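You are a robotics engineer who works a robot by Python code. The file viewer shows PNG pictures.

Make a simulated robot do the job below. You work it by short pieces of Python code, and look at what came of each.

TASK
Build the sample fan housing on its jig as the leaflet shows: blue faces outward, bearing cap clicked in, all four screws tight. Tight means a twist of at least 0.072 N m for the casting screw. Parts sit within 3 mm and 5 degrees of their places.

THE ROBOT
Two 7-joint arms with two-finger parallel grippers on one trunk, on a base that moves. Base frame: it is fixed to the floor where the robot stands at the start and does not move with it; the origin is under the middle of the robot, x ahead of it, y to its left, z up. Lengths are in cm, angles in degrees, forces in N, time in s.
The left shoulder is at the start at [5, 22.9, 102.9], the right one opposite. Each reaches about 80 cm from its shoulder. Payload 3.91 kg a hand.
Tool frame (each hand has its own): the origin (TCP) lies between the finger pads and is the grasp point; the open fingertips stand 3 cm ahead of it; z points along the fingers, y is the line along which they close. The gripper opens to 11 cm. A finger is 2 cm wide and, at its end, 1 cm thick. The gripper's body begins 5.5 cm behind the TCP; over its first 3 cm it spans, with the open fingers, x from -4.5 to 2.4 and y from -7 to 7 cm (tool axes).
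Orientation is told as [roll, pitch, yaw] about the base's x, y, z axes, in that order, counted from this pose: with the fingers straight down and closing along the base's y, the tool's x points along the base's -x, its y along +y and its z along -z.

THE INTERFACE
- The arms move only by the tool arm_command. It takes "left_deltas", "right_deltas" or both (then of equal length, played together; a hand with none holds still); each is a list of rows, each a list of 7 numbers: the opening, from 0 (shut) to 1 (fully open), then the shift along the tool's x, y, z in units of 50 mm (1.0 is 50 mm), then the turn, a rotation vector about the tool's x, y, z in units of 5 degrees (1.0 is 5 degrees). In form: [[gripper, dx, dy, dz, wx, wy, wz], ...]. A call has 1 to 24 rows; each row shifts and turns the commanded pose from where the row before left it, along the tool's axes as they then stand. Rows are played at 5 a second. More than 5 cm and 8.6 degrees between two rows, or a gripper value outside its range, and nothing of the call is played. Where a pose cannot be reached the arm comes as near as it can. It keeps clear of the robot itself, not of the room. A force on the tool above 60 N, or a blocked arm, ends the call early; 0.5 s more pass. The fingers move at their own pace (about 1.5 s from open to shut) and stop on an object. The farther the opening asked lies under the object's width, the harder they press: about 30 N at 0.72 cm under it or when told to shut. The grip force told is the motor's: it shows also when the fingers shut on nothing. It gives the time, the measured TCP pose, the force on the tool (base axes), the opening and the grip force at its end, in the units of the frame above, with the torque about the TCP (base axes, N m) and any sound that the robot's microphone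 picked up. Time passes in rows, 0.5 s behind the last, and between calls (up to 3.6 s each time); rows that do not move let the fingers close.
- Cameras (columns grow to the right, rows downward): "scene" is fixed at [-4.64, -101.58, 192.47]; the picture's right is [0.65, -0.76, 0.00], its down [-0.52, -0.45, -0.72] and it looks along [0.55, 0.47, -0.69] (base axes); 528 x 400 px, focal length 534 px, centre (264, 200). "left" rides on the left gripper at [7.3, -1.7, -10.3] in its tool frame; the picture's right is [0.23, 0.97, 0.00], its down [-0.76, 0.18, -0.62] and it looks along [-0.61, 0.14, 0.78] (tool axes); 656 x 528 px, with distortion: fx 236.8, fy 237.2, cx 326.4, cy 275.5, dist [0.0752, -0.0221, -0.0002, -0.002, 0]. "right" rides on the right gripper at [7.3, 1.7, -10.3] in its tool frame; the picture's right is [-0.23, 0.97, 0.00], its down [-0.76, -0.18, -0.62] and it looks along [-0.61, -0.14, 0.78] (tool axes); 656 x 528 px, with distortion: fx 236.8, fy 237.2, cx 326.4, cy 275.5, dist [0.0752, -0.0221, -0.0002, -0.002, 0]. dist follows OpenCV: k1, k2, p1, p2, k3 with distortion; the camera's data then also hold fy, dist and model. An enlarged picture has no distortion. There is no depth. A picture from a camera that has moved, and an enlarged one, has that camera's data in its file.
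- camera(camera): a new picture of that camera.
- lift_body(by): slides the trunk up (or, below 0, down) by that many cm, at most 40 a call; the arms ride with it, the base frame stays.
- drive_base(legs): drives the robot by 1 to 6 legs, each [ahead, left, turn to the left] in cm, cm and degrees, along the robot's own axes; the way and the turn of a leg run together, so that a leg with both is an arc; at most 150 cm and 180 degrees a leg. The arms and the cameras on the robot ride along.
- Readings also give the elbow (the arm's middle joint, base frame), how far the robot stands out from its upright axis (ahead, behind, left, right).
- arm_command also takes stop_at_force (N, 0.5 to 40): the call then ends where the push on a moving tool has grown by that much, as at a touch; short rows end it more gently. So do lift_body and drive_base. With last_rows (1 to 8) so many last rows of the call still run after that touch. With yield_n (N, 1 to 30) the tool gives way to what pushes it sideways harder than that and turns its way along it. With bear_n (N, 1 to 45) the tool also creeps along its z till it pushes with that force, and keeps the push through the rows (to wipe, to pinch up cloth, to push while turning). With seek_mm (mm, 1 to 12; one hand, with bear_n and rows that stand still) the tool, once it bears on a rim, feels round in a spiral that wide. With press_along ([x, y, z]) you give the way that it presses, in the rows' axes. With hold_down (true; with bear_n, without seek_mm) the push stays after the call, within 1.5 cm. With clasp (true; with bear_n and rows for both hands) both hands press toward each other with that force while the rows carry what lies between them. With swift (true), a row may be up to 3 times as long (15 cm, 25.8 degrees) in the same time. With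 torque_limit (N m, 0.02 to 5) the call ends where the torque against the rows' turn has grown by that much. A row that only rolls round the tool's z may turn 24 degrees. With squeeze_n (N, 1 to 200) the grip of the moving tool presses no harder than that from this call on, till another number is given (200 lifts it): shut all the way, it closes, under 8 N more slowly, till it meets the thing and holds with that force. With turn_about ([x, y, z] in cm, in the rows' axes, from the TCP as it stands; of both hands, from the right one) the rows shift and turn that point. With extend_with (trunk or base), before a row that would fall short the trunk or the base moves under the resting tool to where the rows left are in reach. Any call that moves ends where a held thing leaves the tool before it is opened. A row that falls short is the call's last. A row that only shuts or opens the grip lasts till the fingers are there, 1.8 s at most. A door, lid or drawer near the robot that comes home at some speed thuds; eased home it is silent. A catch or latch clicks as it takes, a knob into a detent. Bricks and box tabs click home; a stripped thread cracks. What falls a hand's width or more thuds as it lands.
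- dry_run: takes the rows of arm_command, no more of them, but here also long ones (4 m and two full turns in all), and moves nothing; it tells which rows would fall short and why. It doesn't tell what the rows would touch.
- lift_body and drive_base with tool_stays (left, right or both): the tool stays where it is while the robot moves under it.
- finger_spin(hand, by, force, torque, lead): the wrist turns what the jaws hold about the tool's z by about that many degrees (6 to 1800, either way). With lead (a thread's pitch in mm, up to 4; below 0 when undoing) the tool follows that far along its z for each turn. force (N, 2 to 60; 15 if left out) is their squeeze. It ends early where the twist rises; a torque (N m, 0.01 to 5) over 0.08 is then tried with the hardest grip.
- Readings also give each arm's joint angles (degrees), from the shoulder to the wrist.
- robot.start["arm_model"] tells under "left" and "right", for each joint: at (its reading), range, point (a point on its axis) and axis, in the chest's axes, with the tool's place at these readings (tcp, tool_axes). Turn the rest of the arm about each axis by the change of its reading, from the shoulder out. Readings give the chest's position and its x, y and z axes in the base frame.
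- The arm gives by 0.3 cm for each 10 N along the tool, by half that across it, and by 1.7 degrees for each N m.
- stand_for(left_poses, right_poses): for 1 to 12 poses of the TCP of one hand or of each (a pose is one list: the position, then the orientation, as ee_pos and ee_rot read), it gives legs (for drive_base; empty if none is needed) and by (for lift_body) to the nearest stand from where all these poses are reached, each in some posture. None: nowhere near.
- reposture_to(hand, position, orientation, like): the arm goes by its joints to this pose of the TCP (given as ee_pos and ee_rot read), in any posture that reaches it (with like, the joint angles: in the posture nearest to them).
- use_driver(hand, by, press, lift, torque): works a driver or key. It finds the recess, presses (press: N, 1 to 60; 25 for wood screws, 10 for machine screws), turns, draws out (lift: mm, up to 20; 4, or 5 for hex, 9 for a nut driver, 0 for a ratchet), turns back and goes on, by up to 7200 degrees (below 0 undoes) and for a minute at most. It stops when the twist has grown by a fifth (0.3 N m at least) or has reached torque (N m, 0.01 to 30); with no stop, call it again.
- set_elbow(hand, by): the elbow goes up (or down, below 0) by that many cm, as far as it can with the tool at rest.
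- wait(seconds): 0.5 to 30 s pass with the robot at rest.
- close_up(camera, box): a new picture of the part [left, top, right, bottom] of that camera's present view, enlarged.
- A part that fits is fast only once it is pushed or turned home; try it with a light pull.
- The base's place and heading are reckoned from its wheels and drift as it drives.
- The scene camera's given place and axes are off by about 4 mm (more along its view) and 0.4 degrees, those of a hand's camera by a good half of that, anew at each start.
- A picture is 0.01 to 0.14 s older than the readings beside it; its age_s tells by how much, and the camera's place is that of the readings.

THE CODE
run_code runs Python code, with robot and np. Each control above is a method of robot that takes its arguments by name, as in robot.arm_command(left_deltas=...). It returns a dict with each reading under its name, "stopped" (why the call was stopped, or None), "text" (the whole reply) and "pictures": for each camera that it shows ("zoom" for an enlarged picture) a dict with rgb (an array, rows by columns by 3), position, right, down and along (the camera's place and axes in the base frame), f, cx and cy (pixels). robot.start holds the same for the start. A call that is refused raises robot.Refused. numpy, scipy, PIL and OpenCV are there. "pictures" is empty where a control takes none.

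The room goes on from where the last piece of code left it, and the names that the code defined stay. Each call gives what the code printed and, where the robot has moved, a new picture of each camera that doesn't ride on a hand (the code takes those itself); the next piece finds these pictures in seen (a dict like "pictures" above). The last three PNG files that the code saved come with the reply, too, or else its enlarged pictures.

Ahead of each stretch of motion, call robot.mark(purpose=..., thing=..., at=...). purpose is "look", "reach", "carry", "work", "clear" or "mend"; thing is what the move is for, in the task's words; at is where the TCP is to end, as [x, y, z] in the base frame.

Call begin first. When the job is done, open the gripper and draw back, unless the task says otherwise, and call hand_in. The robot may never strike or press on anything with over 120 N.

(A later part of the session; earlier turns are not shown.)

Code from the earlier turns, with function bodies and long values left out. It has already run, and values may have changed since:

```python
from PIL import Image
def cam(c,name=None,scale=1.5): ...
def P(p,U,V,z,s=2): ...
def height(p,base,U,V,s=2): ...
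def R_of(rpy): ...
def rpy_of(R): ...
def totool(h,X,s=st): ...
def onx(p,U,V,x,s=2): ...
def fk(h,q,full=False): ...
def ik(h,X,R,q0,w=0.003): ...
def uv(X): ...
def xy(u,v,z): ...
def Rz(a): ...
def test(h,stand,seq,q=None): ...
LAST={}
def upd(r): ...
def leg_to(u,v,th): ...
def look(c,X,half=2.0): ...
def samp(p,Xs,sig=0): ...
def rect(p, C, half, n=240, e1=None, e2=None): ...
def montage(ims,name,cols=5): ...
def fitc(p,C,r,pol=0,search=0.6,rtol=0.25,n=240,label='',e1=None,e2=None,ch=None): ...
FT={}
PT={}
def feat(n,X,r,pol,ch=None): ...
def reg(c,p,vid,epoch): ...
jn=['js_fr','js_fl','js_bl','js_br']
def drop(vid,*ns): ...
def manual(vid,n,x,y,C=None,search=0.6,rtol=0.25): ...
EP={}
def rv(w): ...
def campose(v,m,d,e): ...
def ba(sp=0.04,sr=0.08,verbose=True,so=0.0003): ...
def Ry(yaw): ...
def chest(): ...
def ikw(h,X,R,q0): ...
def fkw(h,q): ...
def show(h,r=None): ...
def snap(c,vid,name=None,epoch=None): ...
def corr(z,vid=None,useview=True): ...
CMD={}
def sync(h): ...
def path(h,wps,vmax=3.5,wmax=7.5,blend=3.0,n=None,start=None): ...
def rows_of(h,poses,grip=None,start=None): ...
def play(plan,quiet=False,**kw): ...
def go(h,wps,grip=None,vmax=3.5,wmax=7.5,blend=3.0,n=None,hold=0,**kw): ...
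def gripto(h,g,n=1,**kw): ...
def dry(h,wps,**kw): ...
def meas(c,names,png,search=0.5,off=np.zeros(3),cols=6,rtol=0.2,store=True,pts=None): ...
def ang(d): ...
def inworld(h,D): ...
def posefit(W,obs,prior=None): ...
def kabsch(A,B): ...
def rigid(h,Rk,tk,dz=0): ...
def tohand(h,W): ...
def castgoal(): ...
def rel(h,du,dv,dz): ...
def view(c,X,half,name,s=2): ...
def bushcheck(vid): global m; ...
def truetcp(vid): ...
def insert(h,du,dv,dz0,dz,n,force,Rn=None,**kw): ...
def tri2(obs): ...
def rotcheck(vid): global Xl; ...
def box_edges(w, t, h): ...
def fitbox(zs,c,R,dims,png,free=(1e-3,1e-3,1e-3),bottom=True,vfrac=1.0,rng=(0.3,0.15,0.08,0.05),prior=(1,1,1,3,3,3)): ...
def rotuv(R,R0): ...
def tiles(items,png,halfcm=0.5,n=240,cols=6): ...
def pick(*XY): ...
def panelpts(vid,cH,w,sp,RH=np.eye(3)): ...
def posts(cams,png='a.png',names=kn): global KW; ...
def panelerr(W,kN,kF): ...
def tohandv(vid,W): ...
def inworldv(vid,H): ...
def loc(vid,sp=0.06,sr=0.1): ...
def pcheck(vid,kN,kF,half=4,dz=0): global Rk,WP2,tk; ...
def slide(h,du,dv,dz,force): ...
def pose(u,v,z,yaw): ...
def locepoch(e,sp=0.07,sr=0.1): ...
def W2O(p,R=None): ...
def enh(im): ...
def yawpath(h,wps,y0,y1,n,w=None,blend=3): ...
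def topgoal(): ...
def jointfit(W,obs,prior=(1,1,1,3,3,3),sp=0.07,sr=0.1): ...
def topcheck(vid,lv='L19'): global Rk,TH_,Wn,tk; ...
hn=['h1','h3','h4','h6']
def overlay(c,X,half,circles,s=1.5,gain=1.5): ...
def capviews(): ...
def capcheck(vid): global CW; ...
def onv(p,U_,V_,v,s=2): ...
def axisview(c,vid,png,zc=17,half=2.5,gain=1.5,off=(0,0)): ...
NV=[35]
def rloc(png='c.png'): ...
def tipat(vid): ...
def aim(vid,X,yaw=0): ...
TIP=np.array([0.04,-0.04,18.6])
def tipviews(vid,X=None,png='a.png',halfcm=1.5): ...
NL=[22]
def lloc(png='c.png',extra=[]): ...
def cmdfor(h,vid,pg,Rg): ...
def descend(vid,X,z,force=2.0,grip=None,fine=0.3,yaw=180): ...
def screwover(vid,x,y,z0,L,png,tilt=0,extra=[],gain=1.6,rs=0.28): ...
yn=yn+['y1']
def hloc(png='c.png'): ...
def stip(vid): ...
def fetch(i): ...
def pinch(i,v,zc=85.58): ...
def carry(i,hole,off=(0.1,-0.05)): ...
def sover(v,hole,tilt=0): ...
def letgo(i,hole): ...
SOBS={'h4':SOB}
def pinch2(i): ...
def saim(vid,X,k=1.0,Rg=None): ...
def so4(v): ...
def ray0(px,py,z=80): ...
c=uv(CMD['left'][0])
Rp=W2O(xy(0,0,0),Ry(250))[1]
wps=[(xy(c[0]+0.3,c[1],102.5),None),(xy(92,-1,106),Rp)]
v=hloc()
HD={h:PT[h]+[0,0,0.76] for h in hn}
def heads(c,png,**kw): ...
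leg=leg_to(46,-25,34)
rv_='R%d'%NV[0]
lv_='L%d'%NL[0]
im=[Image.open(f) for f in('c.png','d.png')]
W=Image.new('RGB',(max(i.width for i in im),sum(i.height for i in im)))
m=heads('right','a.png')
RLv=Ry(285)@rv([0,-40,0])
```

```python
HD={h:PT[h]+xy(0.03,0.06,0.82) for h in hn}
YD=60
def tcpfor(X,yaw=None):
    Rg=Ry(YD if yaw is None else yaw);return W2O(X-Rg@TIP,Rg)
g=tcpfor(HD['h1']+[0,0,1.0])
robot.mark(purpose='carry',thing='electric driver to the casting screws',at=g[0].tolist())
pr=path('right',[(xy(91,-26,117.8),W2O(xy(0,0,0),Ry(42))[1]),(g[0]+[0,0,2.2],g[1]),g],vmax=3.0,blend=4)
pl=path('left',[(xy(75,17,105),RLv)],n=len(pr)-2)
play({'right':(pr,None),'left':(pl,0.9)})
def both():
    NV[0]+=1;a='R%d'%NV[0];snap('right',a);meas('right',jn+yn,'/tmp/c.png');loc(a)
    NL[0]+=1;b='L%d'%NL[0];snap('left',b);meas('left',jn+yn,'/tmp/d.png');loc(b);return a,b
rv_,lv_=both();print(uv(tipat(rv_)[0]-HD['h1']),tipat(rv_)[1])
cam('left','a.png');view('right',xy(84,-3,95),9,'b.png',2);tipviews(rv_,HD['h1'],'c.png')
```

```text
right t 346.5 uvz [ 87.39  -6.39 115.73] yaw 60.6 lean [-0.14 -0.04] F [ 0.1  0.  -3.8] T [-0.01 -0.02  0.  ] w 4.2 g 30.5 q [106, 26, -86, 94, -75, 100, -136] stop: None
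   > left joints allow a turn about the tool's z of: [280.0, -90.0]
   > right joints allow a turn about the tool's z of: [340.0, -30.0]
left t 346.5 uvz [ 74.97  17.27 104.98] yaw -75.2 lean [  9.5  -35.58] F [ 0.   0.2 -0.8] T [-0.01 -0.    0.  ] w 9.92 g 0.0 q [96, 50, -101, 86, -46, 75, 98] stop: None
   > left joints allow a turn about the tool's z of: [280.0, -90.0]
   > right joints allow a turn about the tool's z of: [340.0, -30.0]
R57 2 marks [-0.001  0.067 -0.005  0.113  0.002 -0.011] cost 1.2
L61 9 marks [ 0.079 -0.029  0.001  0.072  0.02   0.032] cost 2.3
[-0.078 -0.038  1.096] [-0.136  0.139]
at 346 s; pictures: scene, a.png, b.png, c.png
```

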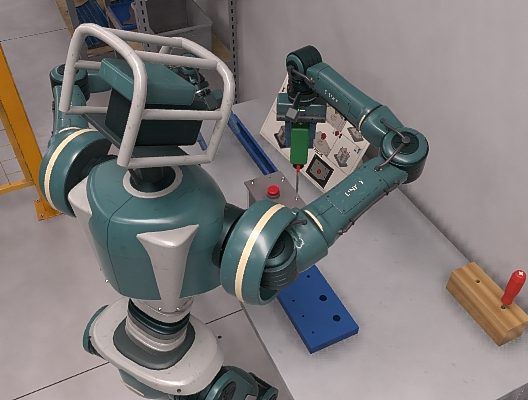

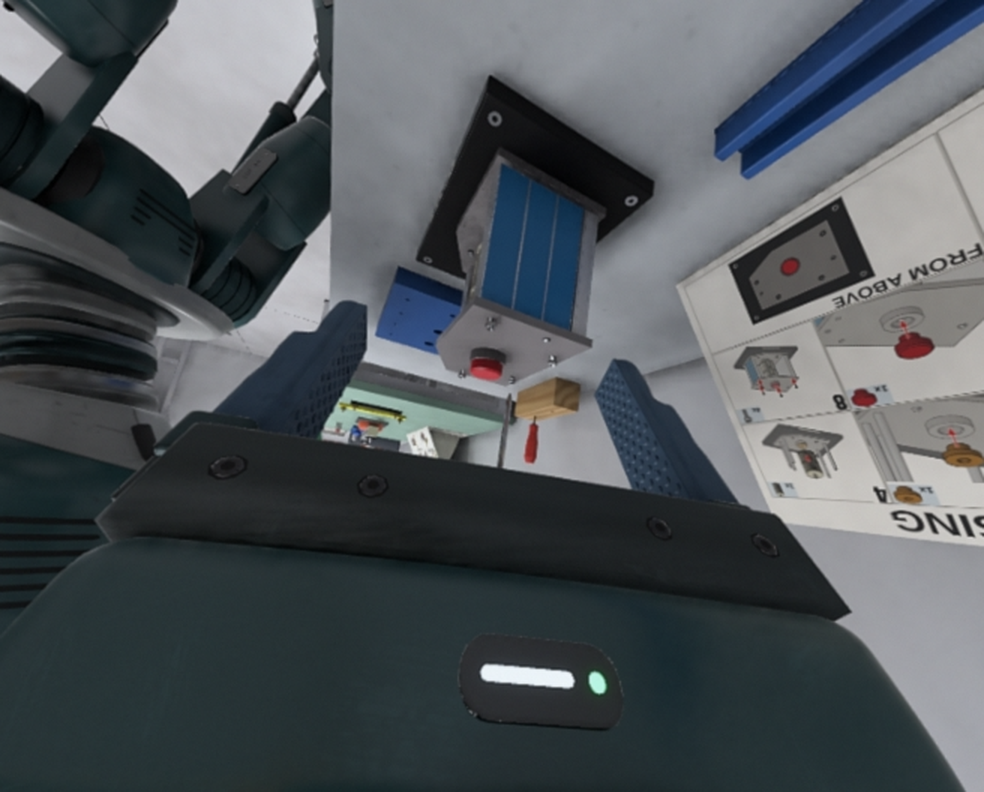

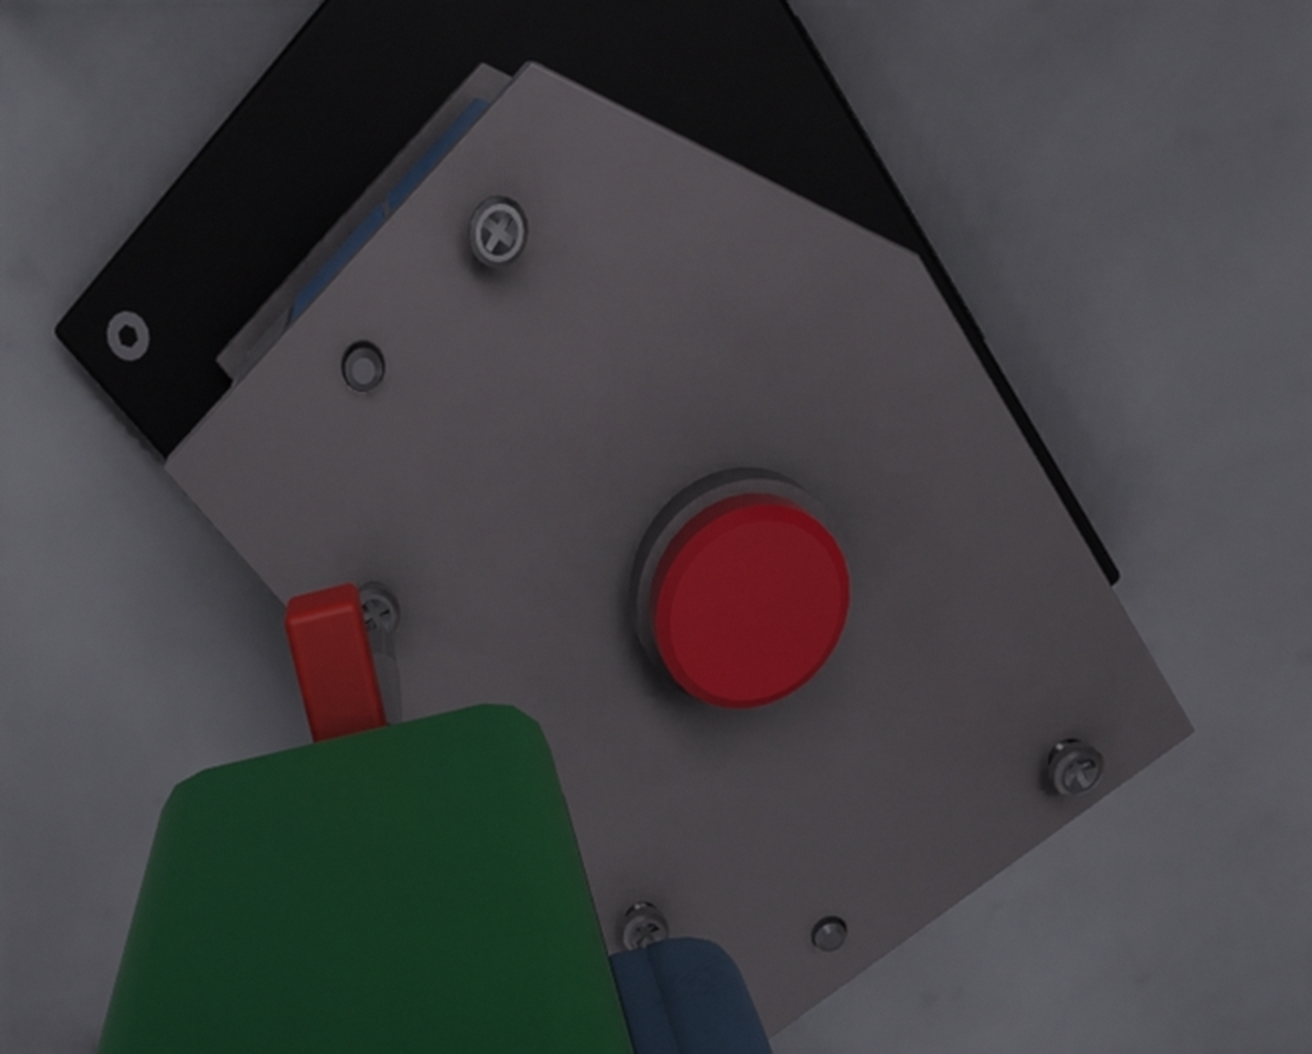

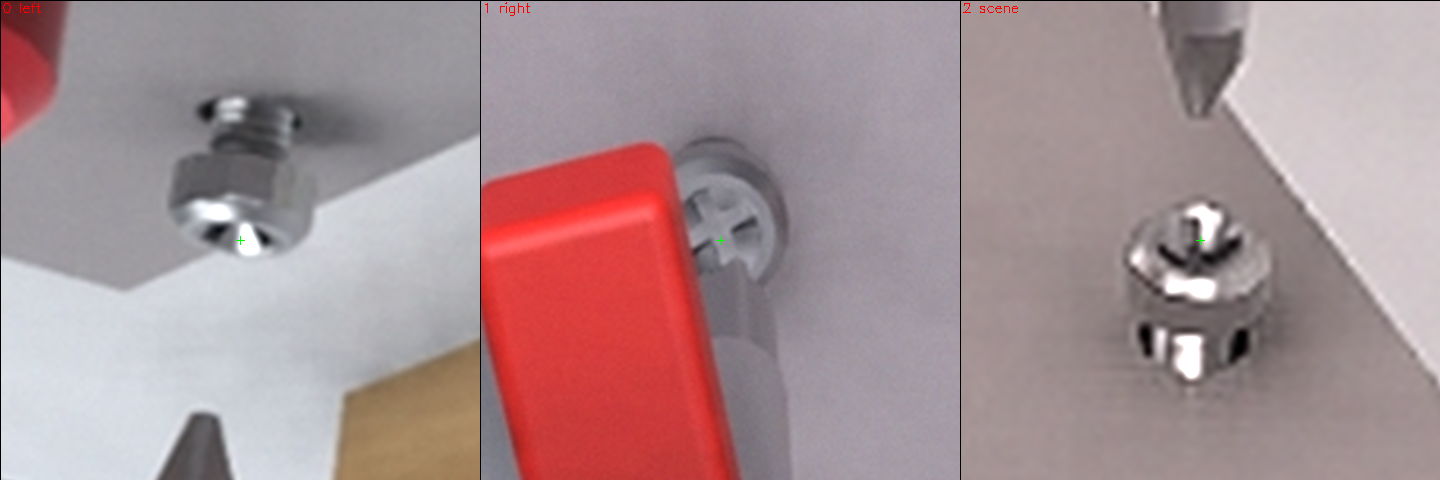

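```python
def trip(*XY):
    o=pick(*XY);return tri2([('S' if a[0].startswith('S') else a[0],a[2]) for a in o])
Hh,r1=trip((243,233),(719,226),(1198,236));Tp,r2=trip((204,414),(727,270),(1201,113))
print(uv(Hh-PT['h1']),r1,uv(Tp-Hh),r2);p,R=truetcp(rv_);print(R.T@(Tp-p))
```

```text
[0.02  0.054 0.796] [0.034, 0.06, 0.046] [-0.067 -0.047  1.171] [0.021, 0.029, 0.01]
[ 0.053 -0.048 18.549]
at 346 s; pictures: none, as the robot has not moved
```

```python
TIP=np.array([0.05,-0.045,18.56]);HD['h1']=Hh
robot.mark(purpose='work',thing='tighten casting screw (rear right)',at=tcpfor(Hh-[0,0,0.7])[0].tolist())
go('right',[rel('right',0.04,0.03,-0.72)],n=2)
rv_,lv_=both();print(uv(tipat(rv_)[0]-HD['h1']),tipat(rv_)[1]);tipviews(rv_,HD['h1'],'c.png')
```

```text
right t 347.3 uvz [ 87.37  -6.52 114.98] yaw 60.4 lean [0. 0.] F [ 0.3 -0.1 -2.5] T [-0.01 -0.    0.01] w 4.2 g 30.0 q [105, 26, -86, 95, -75, 100, -136] stop: None
   > right joints allow a turn about the tool's z of: [340.0, -30.0]
R58 2 marks [ 0.028  0.093  0.041  0.134 -0.034  0.02 ] cost 2.4
L62 9 marks [ 0.07  -0.02   0.005  0.075  0.014  0.044] cost 3.1
[ 0.    -0.035  0.457] [-0.098  0.165]
at 347 s; pictures: scene, c.png, d.png, c.png
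```

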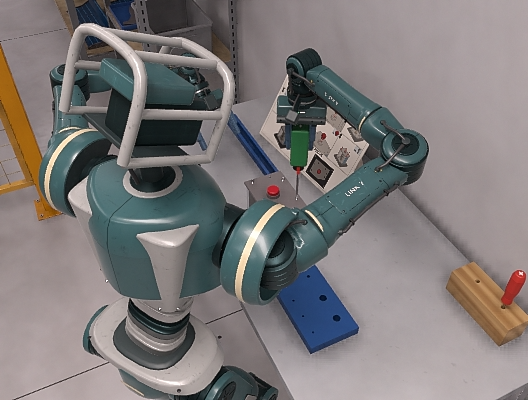

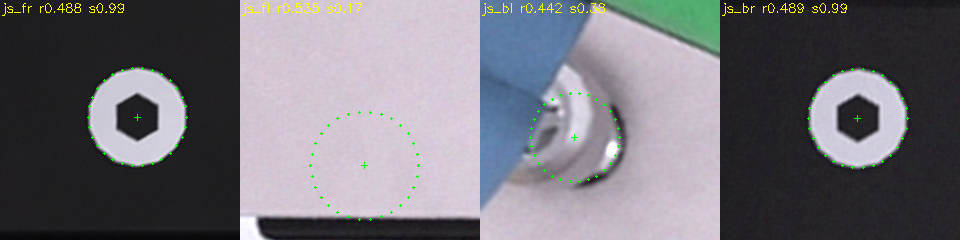

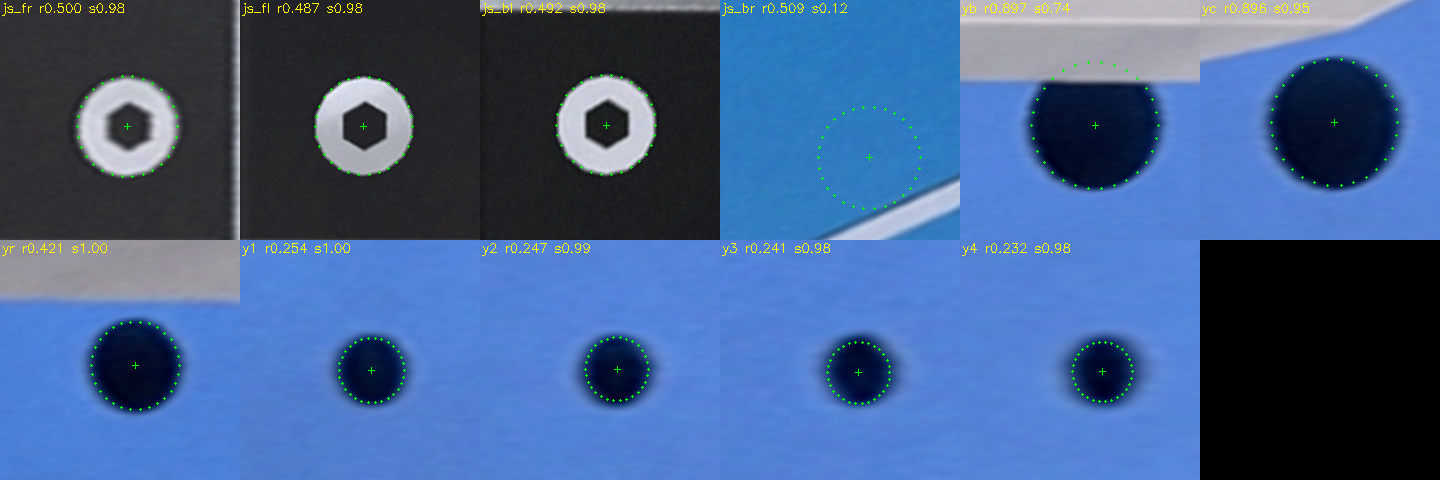

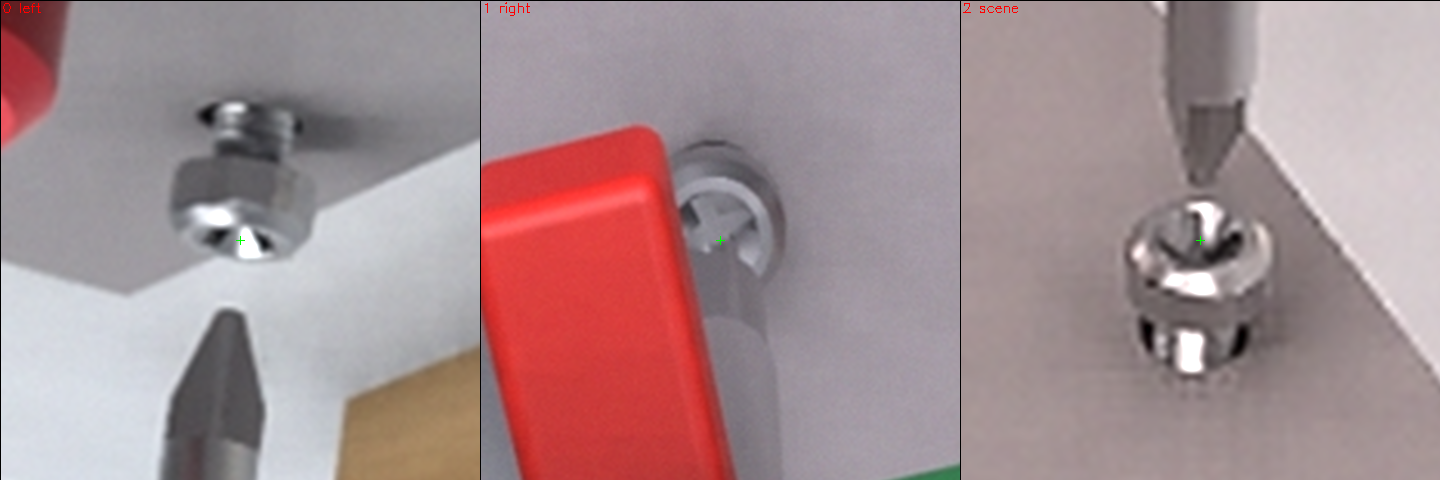

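```python
r=upd(robot.use_driver(hand='right',by=3600,press=15,lift=4,torque=0.15));sync('right');show('right');print(r['text'])
rv_,lv_=both();print(uv(tipat(rv_)[0]-HD['h1']),tipat(rv_)[1]);cam('left','a.png');view('right',xy(84,-3,95),9,'b.png',1);tipviews(rv_,HD['h1'],'c.png')
```

```text
right t 369.4 uvz [ 87.44  -6.46 113.86] yaw 62.1 lean [-0.04  0.14] F [-0.6 -0.5 -5.8] T [-0.03  0.03  0.1 ] w 4.2 g 29.9 q [104, 27, -86, 96, -77, 99, -137] stop: the twist has grown
   > heard: click
   > turned: 0.0
   > stopped: the twist has grown
clock: 369.4
left_ee_pos: [75.65, -14.19, 105.03]
left_ee_rot: [0.1, -40.0, -98.8]
left_force: [0.3, -0.3, -0.3]
left_ft_torque: [-0.02, 0.0, -0.02]
left_width: 9.92
left_grip_force: 0.1
left_joint angles: [95.9, 50.4, -101.1, 85.9, -46.0, 75.3, 97.8]
left_elbow: [49.36, 7.98, 122.72]
right_ee_pos: [77.54, -40.93, 113.86]
right_ee_rot: [0.1, -0.1, 38.5]
right_force: [-0.7, -0.2, -5.8]
right_ft_torque: [-0.02, 0.04, 0.1]
right_width: 4.2
right_grip_force: 29.9
right_joint angles: [103.6, 26.9, -85.9, 95.8, -76.7, 98.8, -137.2]
right_elbow: [71.04, -69.89, 127.94]
trunk travel left (down, up): [-42.9, 7.4]
robot x, y, heading: [32.25, -40.82, 10.9]
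stands out: [56.9, 29.5, 52.1, 41.1]
chest position: [32.18, -41.49, 120.87]
chest axes: [[0.9822, 0.1878, -0.0004], [-0.1878, 0.9822, 0.0001], [0.0004, 0.0, 1.0]]
heard: click
turned: 0.0
stopped: the twist has grown
R59 2 marks [ 0.015  0.06   0.011  0.09  -0.02   0.029] cost 1.0
L63 9 marks [ 0.087 -0.024  0.018  0.089  0.017  0.028] cost 3.1
[-0.012 -0.068 -0.705] [-0.117  0.31 ]
at 369 s; pictures: scene, a.png, b.png, c.png
```

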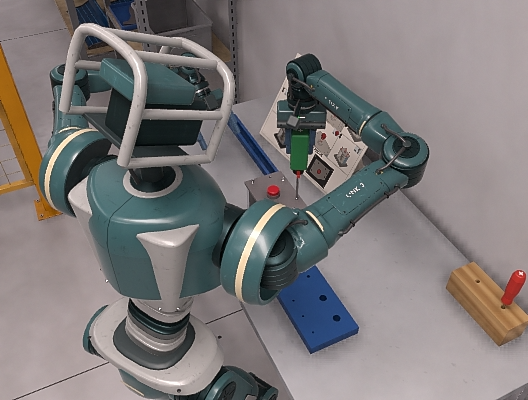

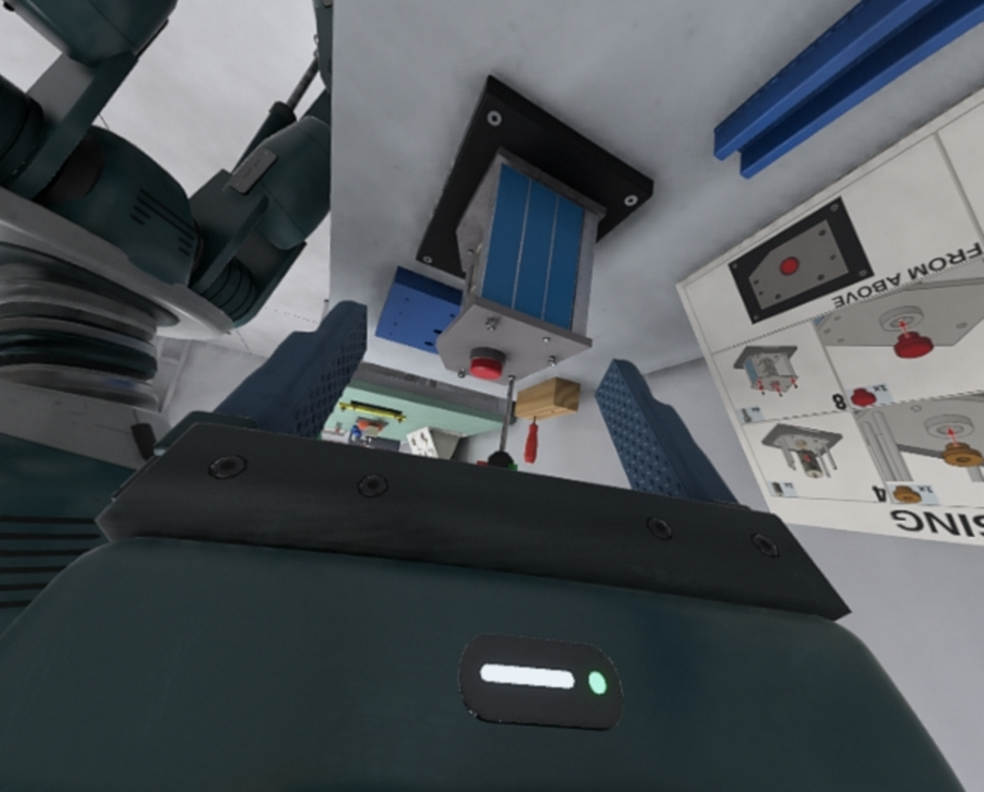

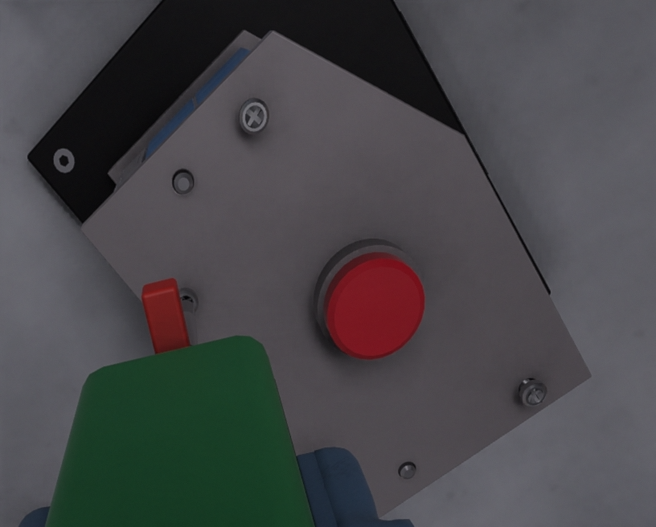

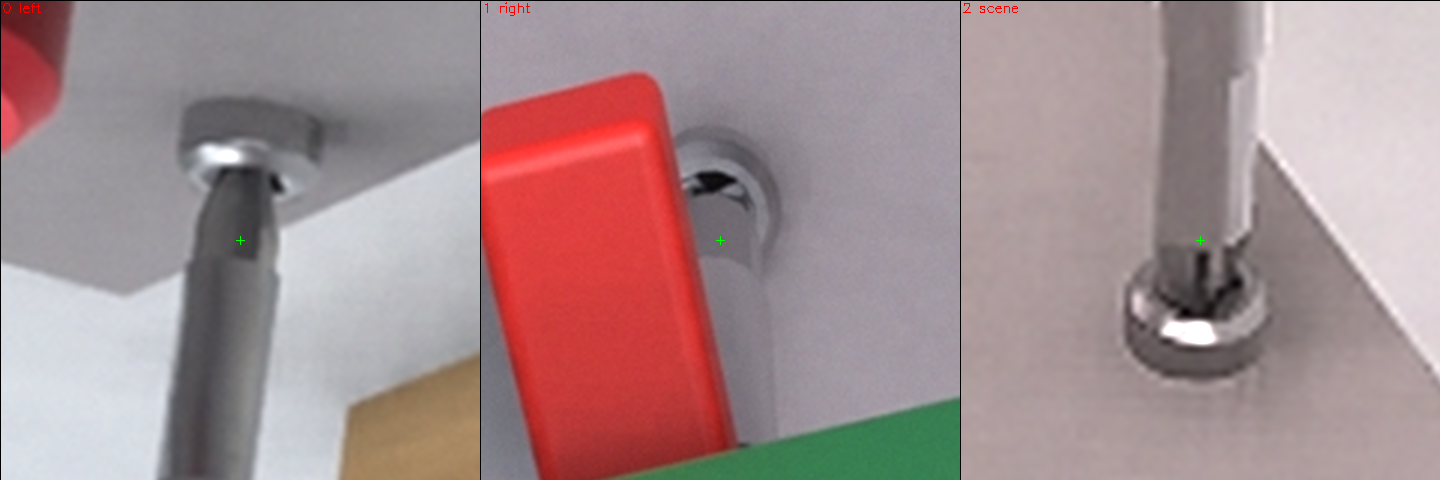

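```python
def nextscrew(h,name,vid,h0=0.75,zt=99.0):
    g=tcpfor(HD[h]+[0,0,h0]);robot.mark(purpose='carry',thing='electric driver to casting screw (%s)'%name,at=g[0].tolist())
    p0,R0=CMD['right'];R1=rv([0,0,1.0])@R0
    play({'right':([(p0+[0,0,0.15],R1),(p0+[0,0,0.5],R1),(p0+[0,0,1.0],R1)],None)},stop_at_force=9)
    if LAST['stopped']: return
    go('right',[(np.r_[p0[:2],zt+TIP[2]],None),(np.r_[g[0][:2],zt+TIP[2]],g[1]),g],vmax=2.4,blend=2)
nextscrew('h4','front left',rv_)
rv_,lv_=both();print(uv(tipat(rv_)[0]-HD['h4']),tipat(rv_)[1]);tipviews(rv_,HD['h1']-[0,0,0.4],'a.png');view('right',xy(84,-3,95),9,'b.png',1);tipviews(rv_,HD['h4'],'c.png')
```

```text
right t 370.4 uvz [ 87.33  -6.43 114.92] yaw 63.0 lean [0.05 0.09] F [ 0.3 -1.  -3.8] T [0.   0.   0.02] w 4.2 g 30.3 q [104, 27, -85, 95, -76, 100, -138] stop: None
   > right joints allow a turn about the tool's z of: [340.0, -30.0]
right t 372.8 uvz [ 79.6    4.59 115.34] yaw 60.4 lean [-0.09  0.05] F [ 0.3 -0.7 -2.7] T [ 0.04  0.02 -0.02] w 4.2 g 30.4 q [105, 3, -85, 77, -76, 99, -131] stop: None
   > right joints allow a turn about the tool's z of: [330.0, -40.0]
R60 1 marks [ 0.022  0.114  0.016  0.191 -0.035 -0.011] cost 3.3
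L64 9 marks [ 0.075 -0.02   0.009  0.094  0.019  0.046] cost 2.8
[-0.037  0.084  0.942] [-0.151  0.259]
at 373 s; pictures: scene, a.png, b.png, c.png
```

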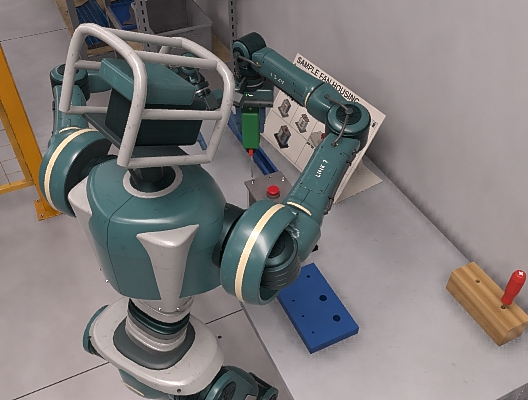

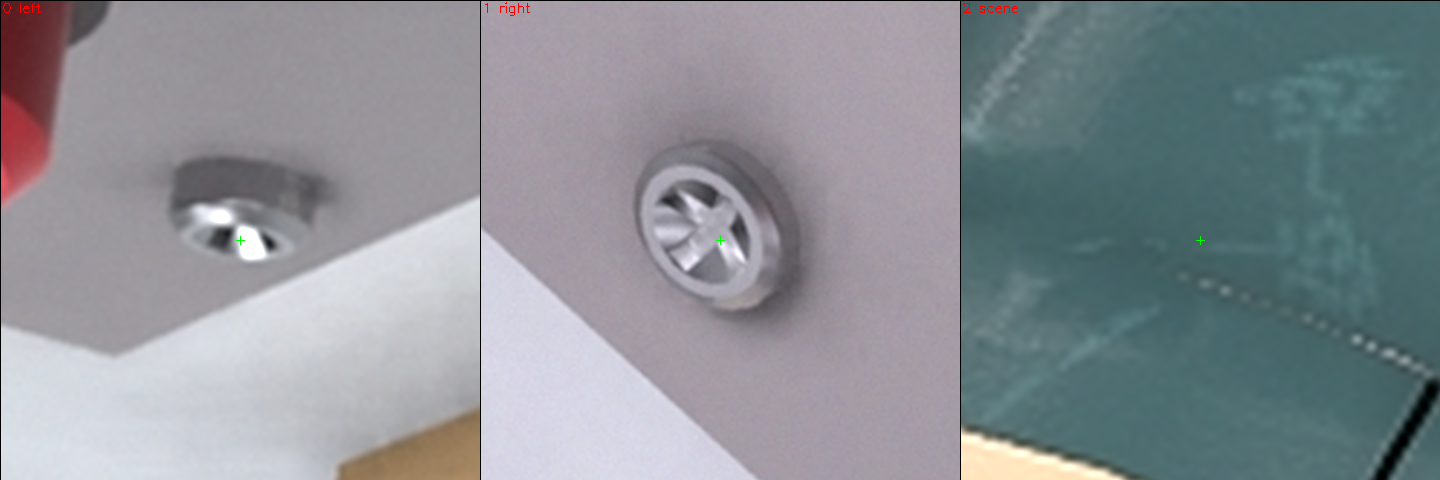

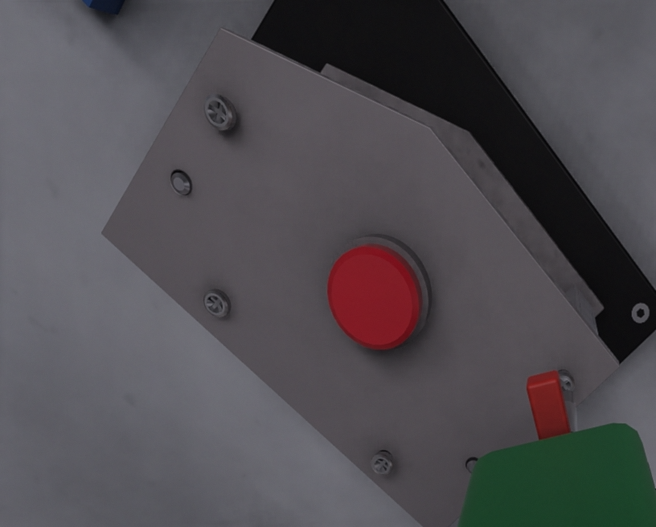

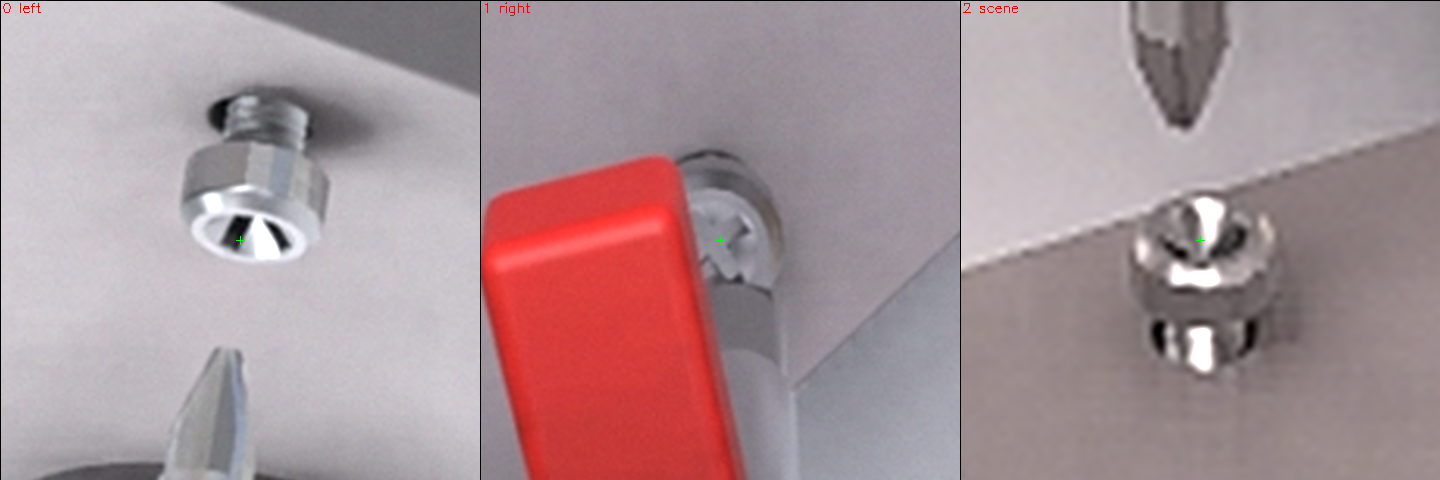

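```python
Hh,r1=trip((251,237),(716,238),(1203,230));Tp,r2=trip((228,352),(724,276),(1181,124))
e=uv(Tp-Hh);print(uv(Hh-PT['h4']),r1,e,r2);HD['h4']=Hh;dT=Tp-tipat(rv_)[0]
robot.mark(purpose='work',thing='tighten casting screw (front left)',at=tcpfor(Hh-[0,0,0.7])[0].tolist())
go('right',[rel('right',-e[0]*0.6,-e[1]*0.6,0.42-e[2])],n=2)
rv_,lv_=both();print(uv(tipat(rv_)[0]+dT-Hh),tipat(rv_)[1]);tipviews(rv_,Hh,'c.png')
```

```text
[0.069 0.083 0.815] [0.03, 0.05, 0.039] [-0.06   0.064  0.834] [0.039, 0.073, 0.071]
right t 373.6 uvz [ 79.7    4.33 114.88] yaw 60.4 lean [-0.09  0.05] F [ 0.8  0.2 -3.2] T [-0.01 -0.    0.  ] w 4.2 g 30.0 q [105, 4, -85, 77, -77, 98, -130] stop: None
   > right joints allow a turn about the tool's z of: [330.0, -40.0]
R61 1 marks [ 0.01   0.02   0.004  0.033 -0.015 -0.004] cost 0.1
L65 9 marks [ 0.08  -0.027  0.003  0.08   0.027  0.027] cost 3.1
[0.071 0.014 0.143] [-0.076  0.18 ]
at 374 s; pictures: scene, c.png, d.png, c.png
```

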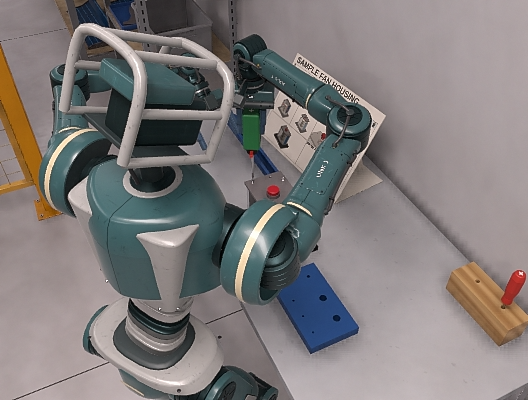

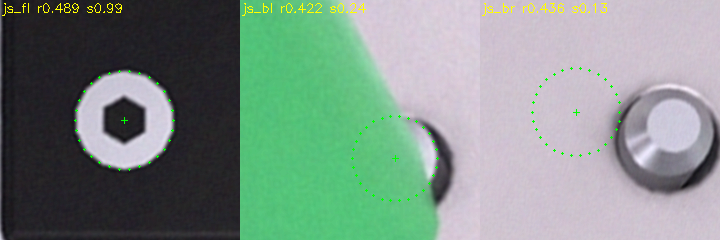

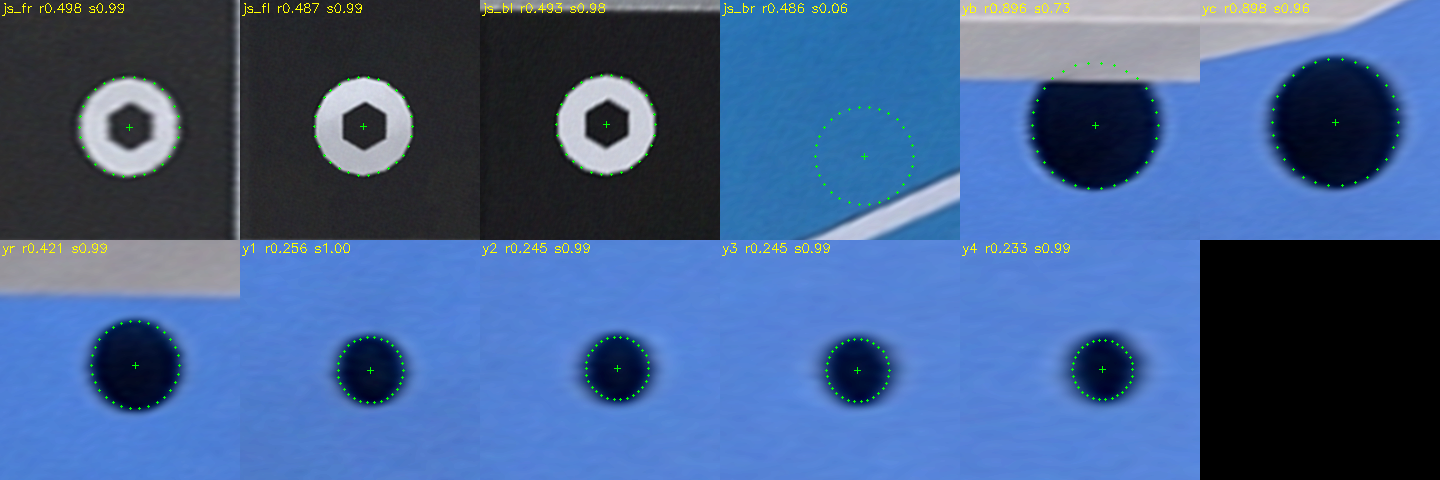

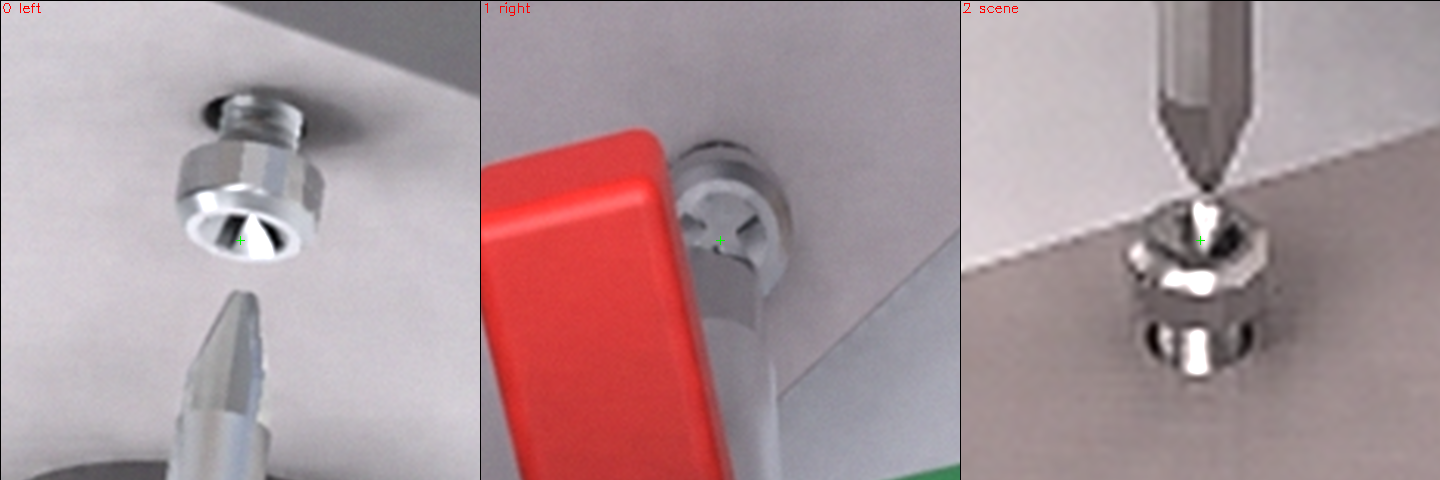

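```python
def drive(h):
    global rv_,lv_
    r=upd(robot.use_driver(hand='right',by=3600,press=15,lift=4,torque=0.15));sync('right');show('right')
    rv_,lv_=both();print(uv(tipat(rv_)[0]-HD[h]),tipat(rv_)[1]);view('left',xy(84,-3,95),9,'a.png',1);view('right',xy(84,-3,95),9,'b.png',1);tipviews(rv_,HD[h],'c.png')
drive('h4')
```

```text
right t 395.3 uvz [ 79.47   4.31 113.81] yaw 61.9 lean [0.27 0.08] F [-0.1  0.4 -6.3] T [ 0.07 -0.03  0.11] w 4.2 g 30.0 q [104, 4, -86, 79, -78, 98, -131] stop: the twist has grown
   > heard: click
   > turned: 0.0
   > stopped: the twist has grown
R62 1 marks [ 0.03   0.111  0.018  0.172 -0.046 -0.012] cost 3.0
L66 9 marks [ 0.078 -0.025  0.015  0.091  0.016  0.034] cost 4.0
[-0.013  0.006 -0.776] [0.129 0.262]
at 395 s; pictures: scene, a.png, b.png, c.png
```

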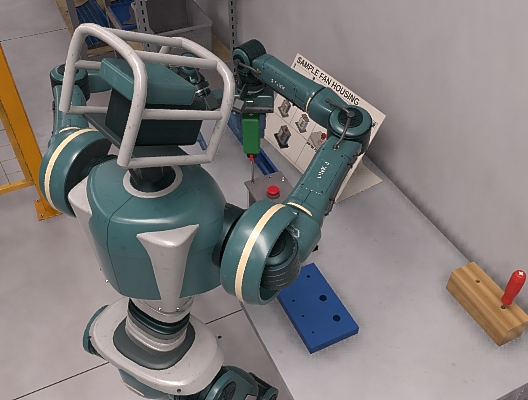

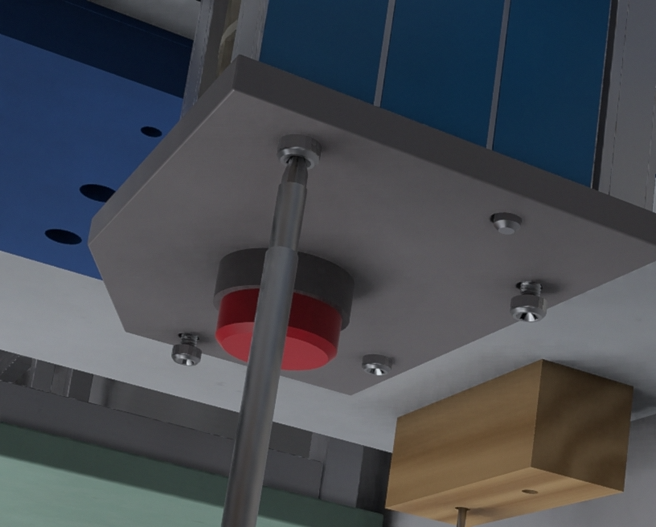

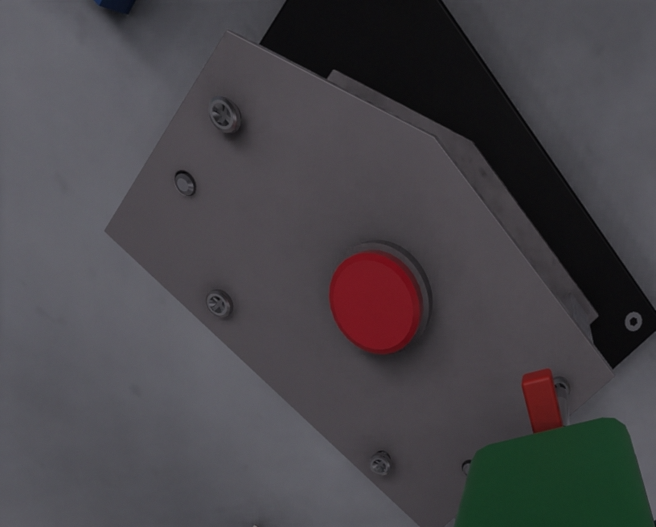

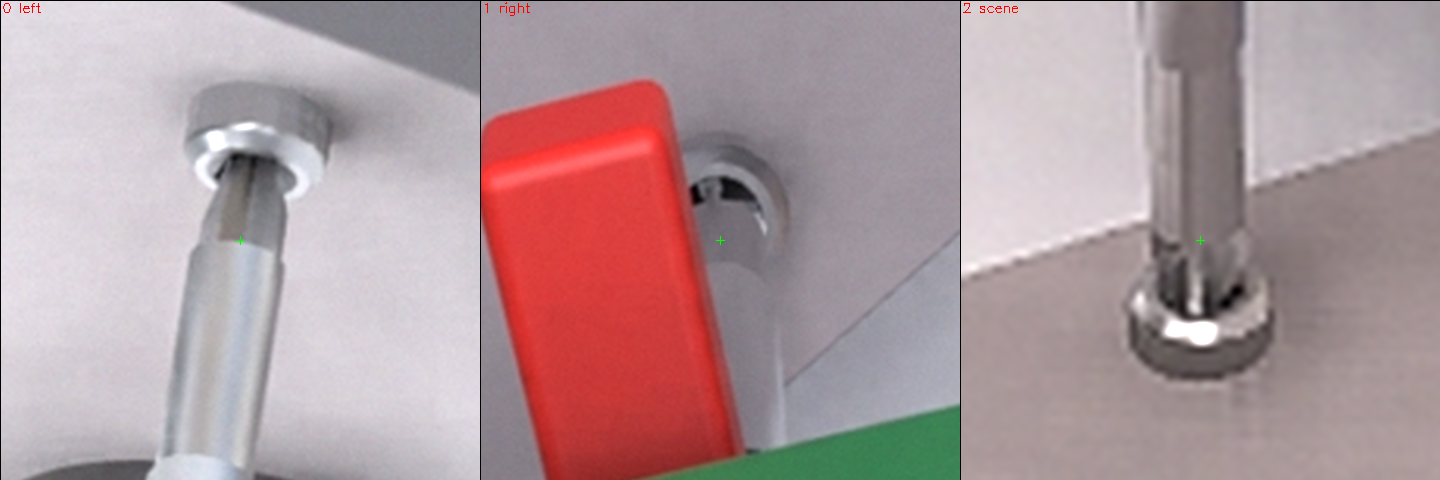

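```python
nextscrew('h6','rear left',rv_,h0=0.6,zt=97.8)
rv_,lv_=both();print(uv(tipat(rv_)[0]-HD['h6']),tipat(rv_)[1]);tipviews(rv_,HD['h4']-[0,0,0.4],'a.png');view('right',xy(84,-3,95),9,'b.png',1);tipviews(rv_,HD['h6'],'c.png')
```

```text
right t 396.4 uvz [ 79.41   4.37 114.95] yaw 62.9 lean [0.18 0.13] F [ 0.1 -0.3 -3.4] T [0.01 0.05 0.01] w 4.2 g 29.9 q [104, 4, -85, 78, -77, 99, -132] stop: None
   > right joints allow a turn about the tool's z of: [340.0, -40.0]
right t 398.1 uvz [ 87.71   1.6  115.14] yaw 60.4 lean [-0.1  -0.17] F [-0.6  0.2 -3. ] T [ 0.01 -0.01  0.02] w 4.2 g 30.3 q [104, 11, -85, 74, -79, 101, -142] stop: None
   > right joints allow a turn about the tool's z of: [340.0, -30.0]
R63 no marks
L67 9 marks [ 0.077 -0.036  0.013  0.087  0.012  0.042] cost 3.2
[ 0.21  -0.103  0.531] [-0.109 -0.172]
at 398 s; pictures: scene, a.png, b.png, c.png
```

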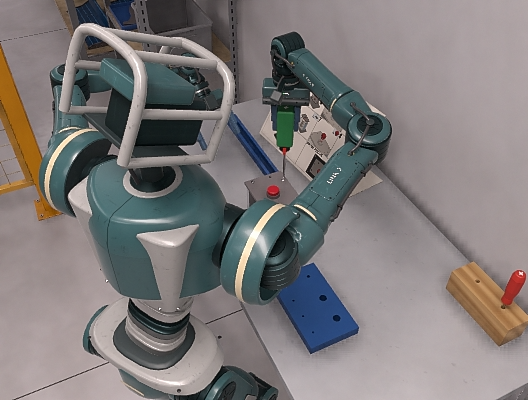

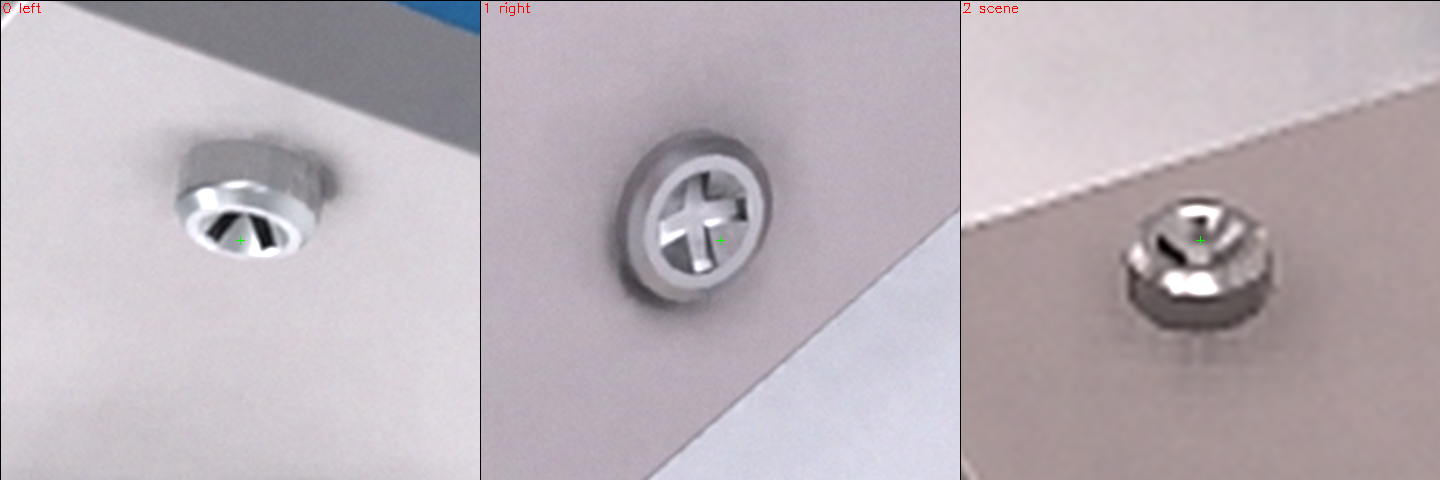

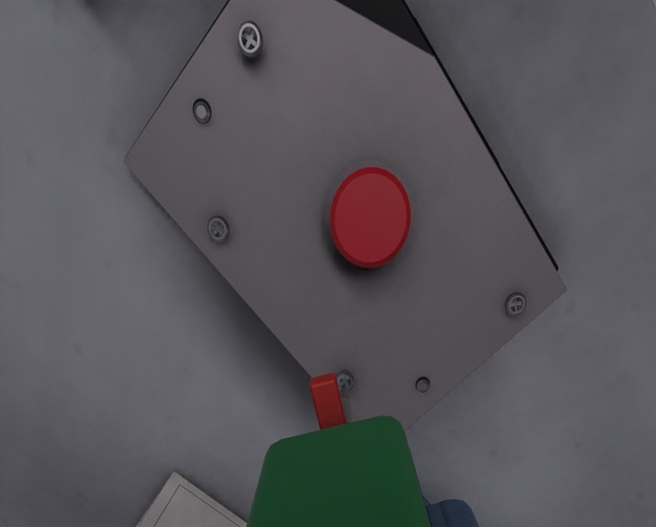

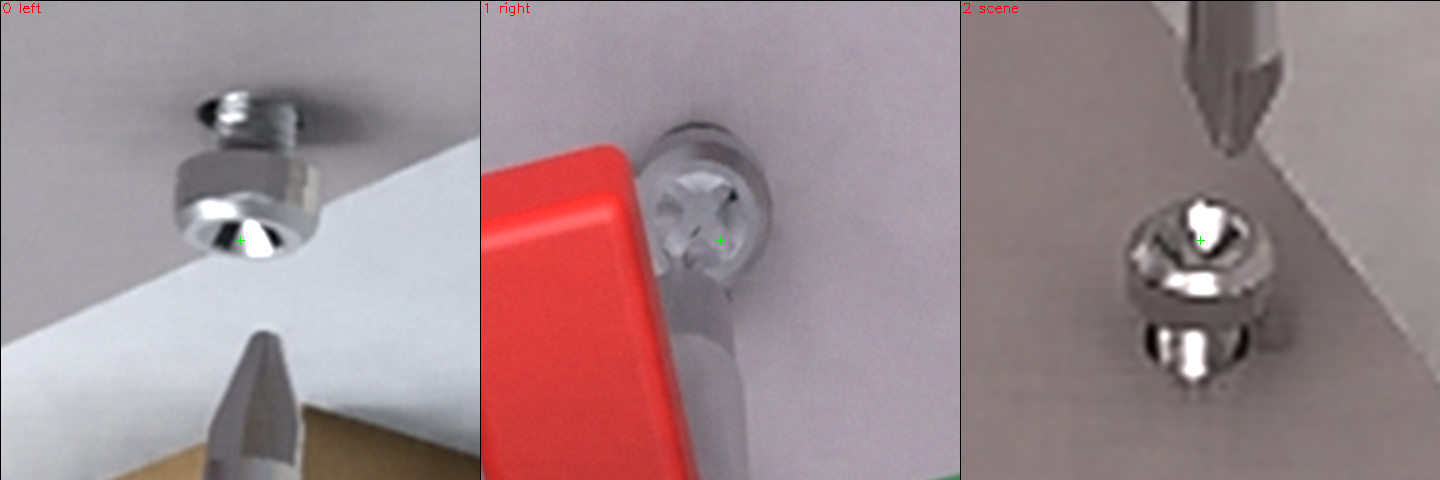

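```python
Hh,r1=trip((246,237),(698,218),(1201,235));Tp,r2=trip((265,334),(689,261),(1231,152))
e=uv(Tp-Hh);print(uv(Hh-PT['h6']),r1,e,r2)
robot.mark(purpose='work',thing='tighten casting screw (rear left)',at=tcpfor(HD['h6']-[0,0,0.7])[0].tolist())
go('right',[rel('right',-e[0]*0.65,-e[1]*0.65,0.42-e[2])],n=1)
rv_,lv_=both();tipviews(rv_,HD['h6'],'c.png')
```

```text
[ 0.061 -0.013  0.806] [0.061, 0.107, 0.089] [0.169 0.03  0.597] [0.08, 0.124, 0.077]
right t 398.7 uvz [ 87.43   1.73 115.  ] yaw 60.4 lean [-0.19 -0.12] F [-0.7  0.2 -3.6] T [-0.01 -0.   -0.01] w 4.2 g 30.2 q [104, 11, -86, 75, -79, 100, -141] stop: None
   > right joints allow a turn about the tool's z of: [340.0, -30.0]
R64 no marks
L68 9 marks [ 0.082 -0.032  0.006  0.089  0.03   0.031] cost 3.2
at 399 s; pictures: scene, c.png, d.png, c.png
```

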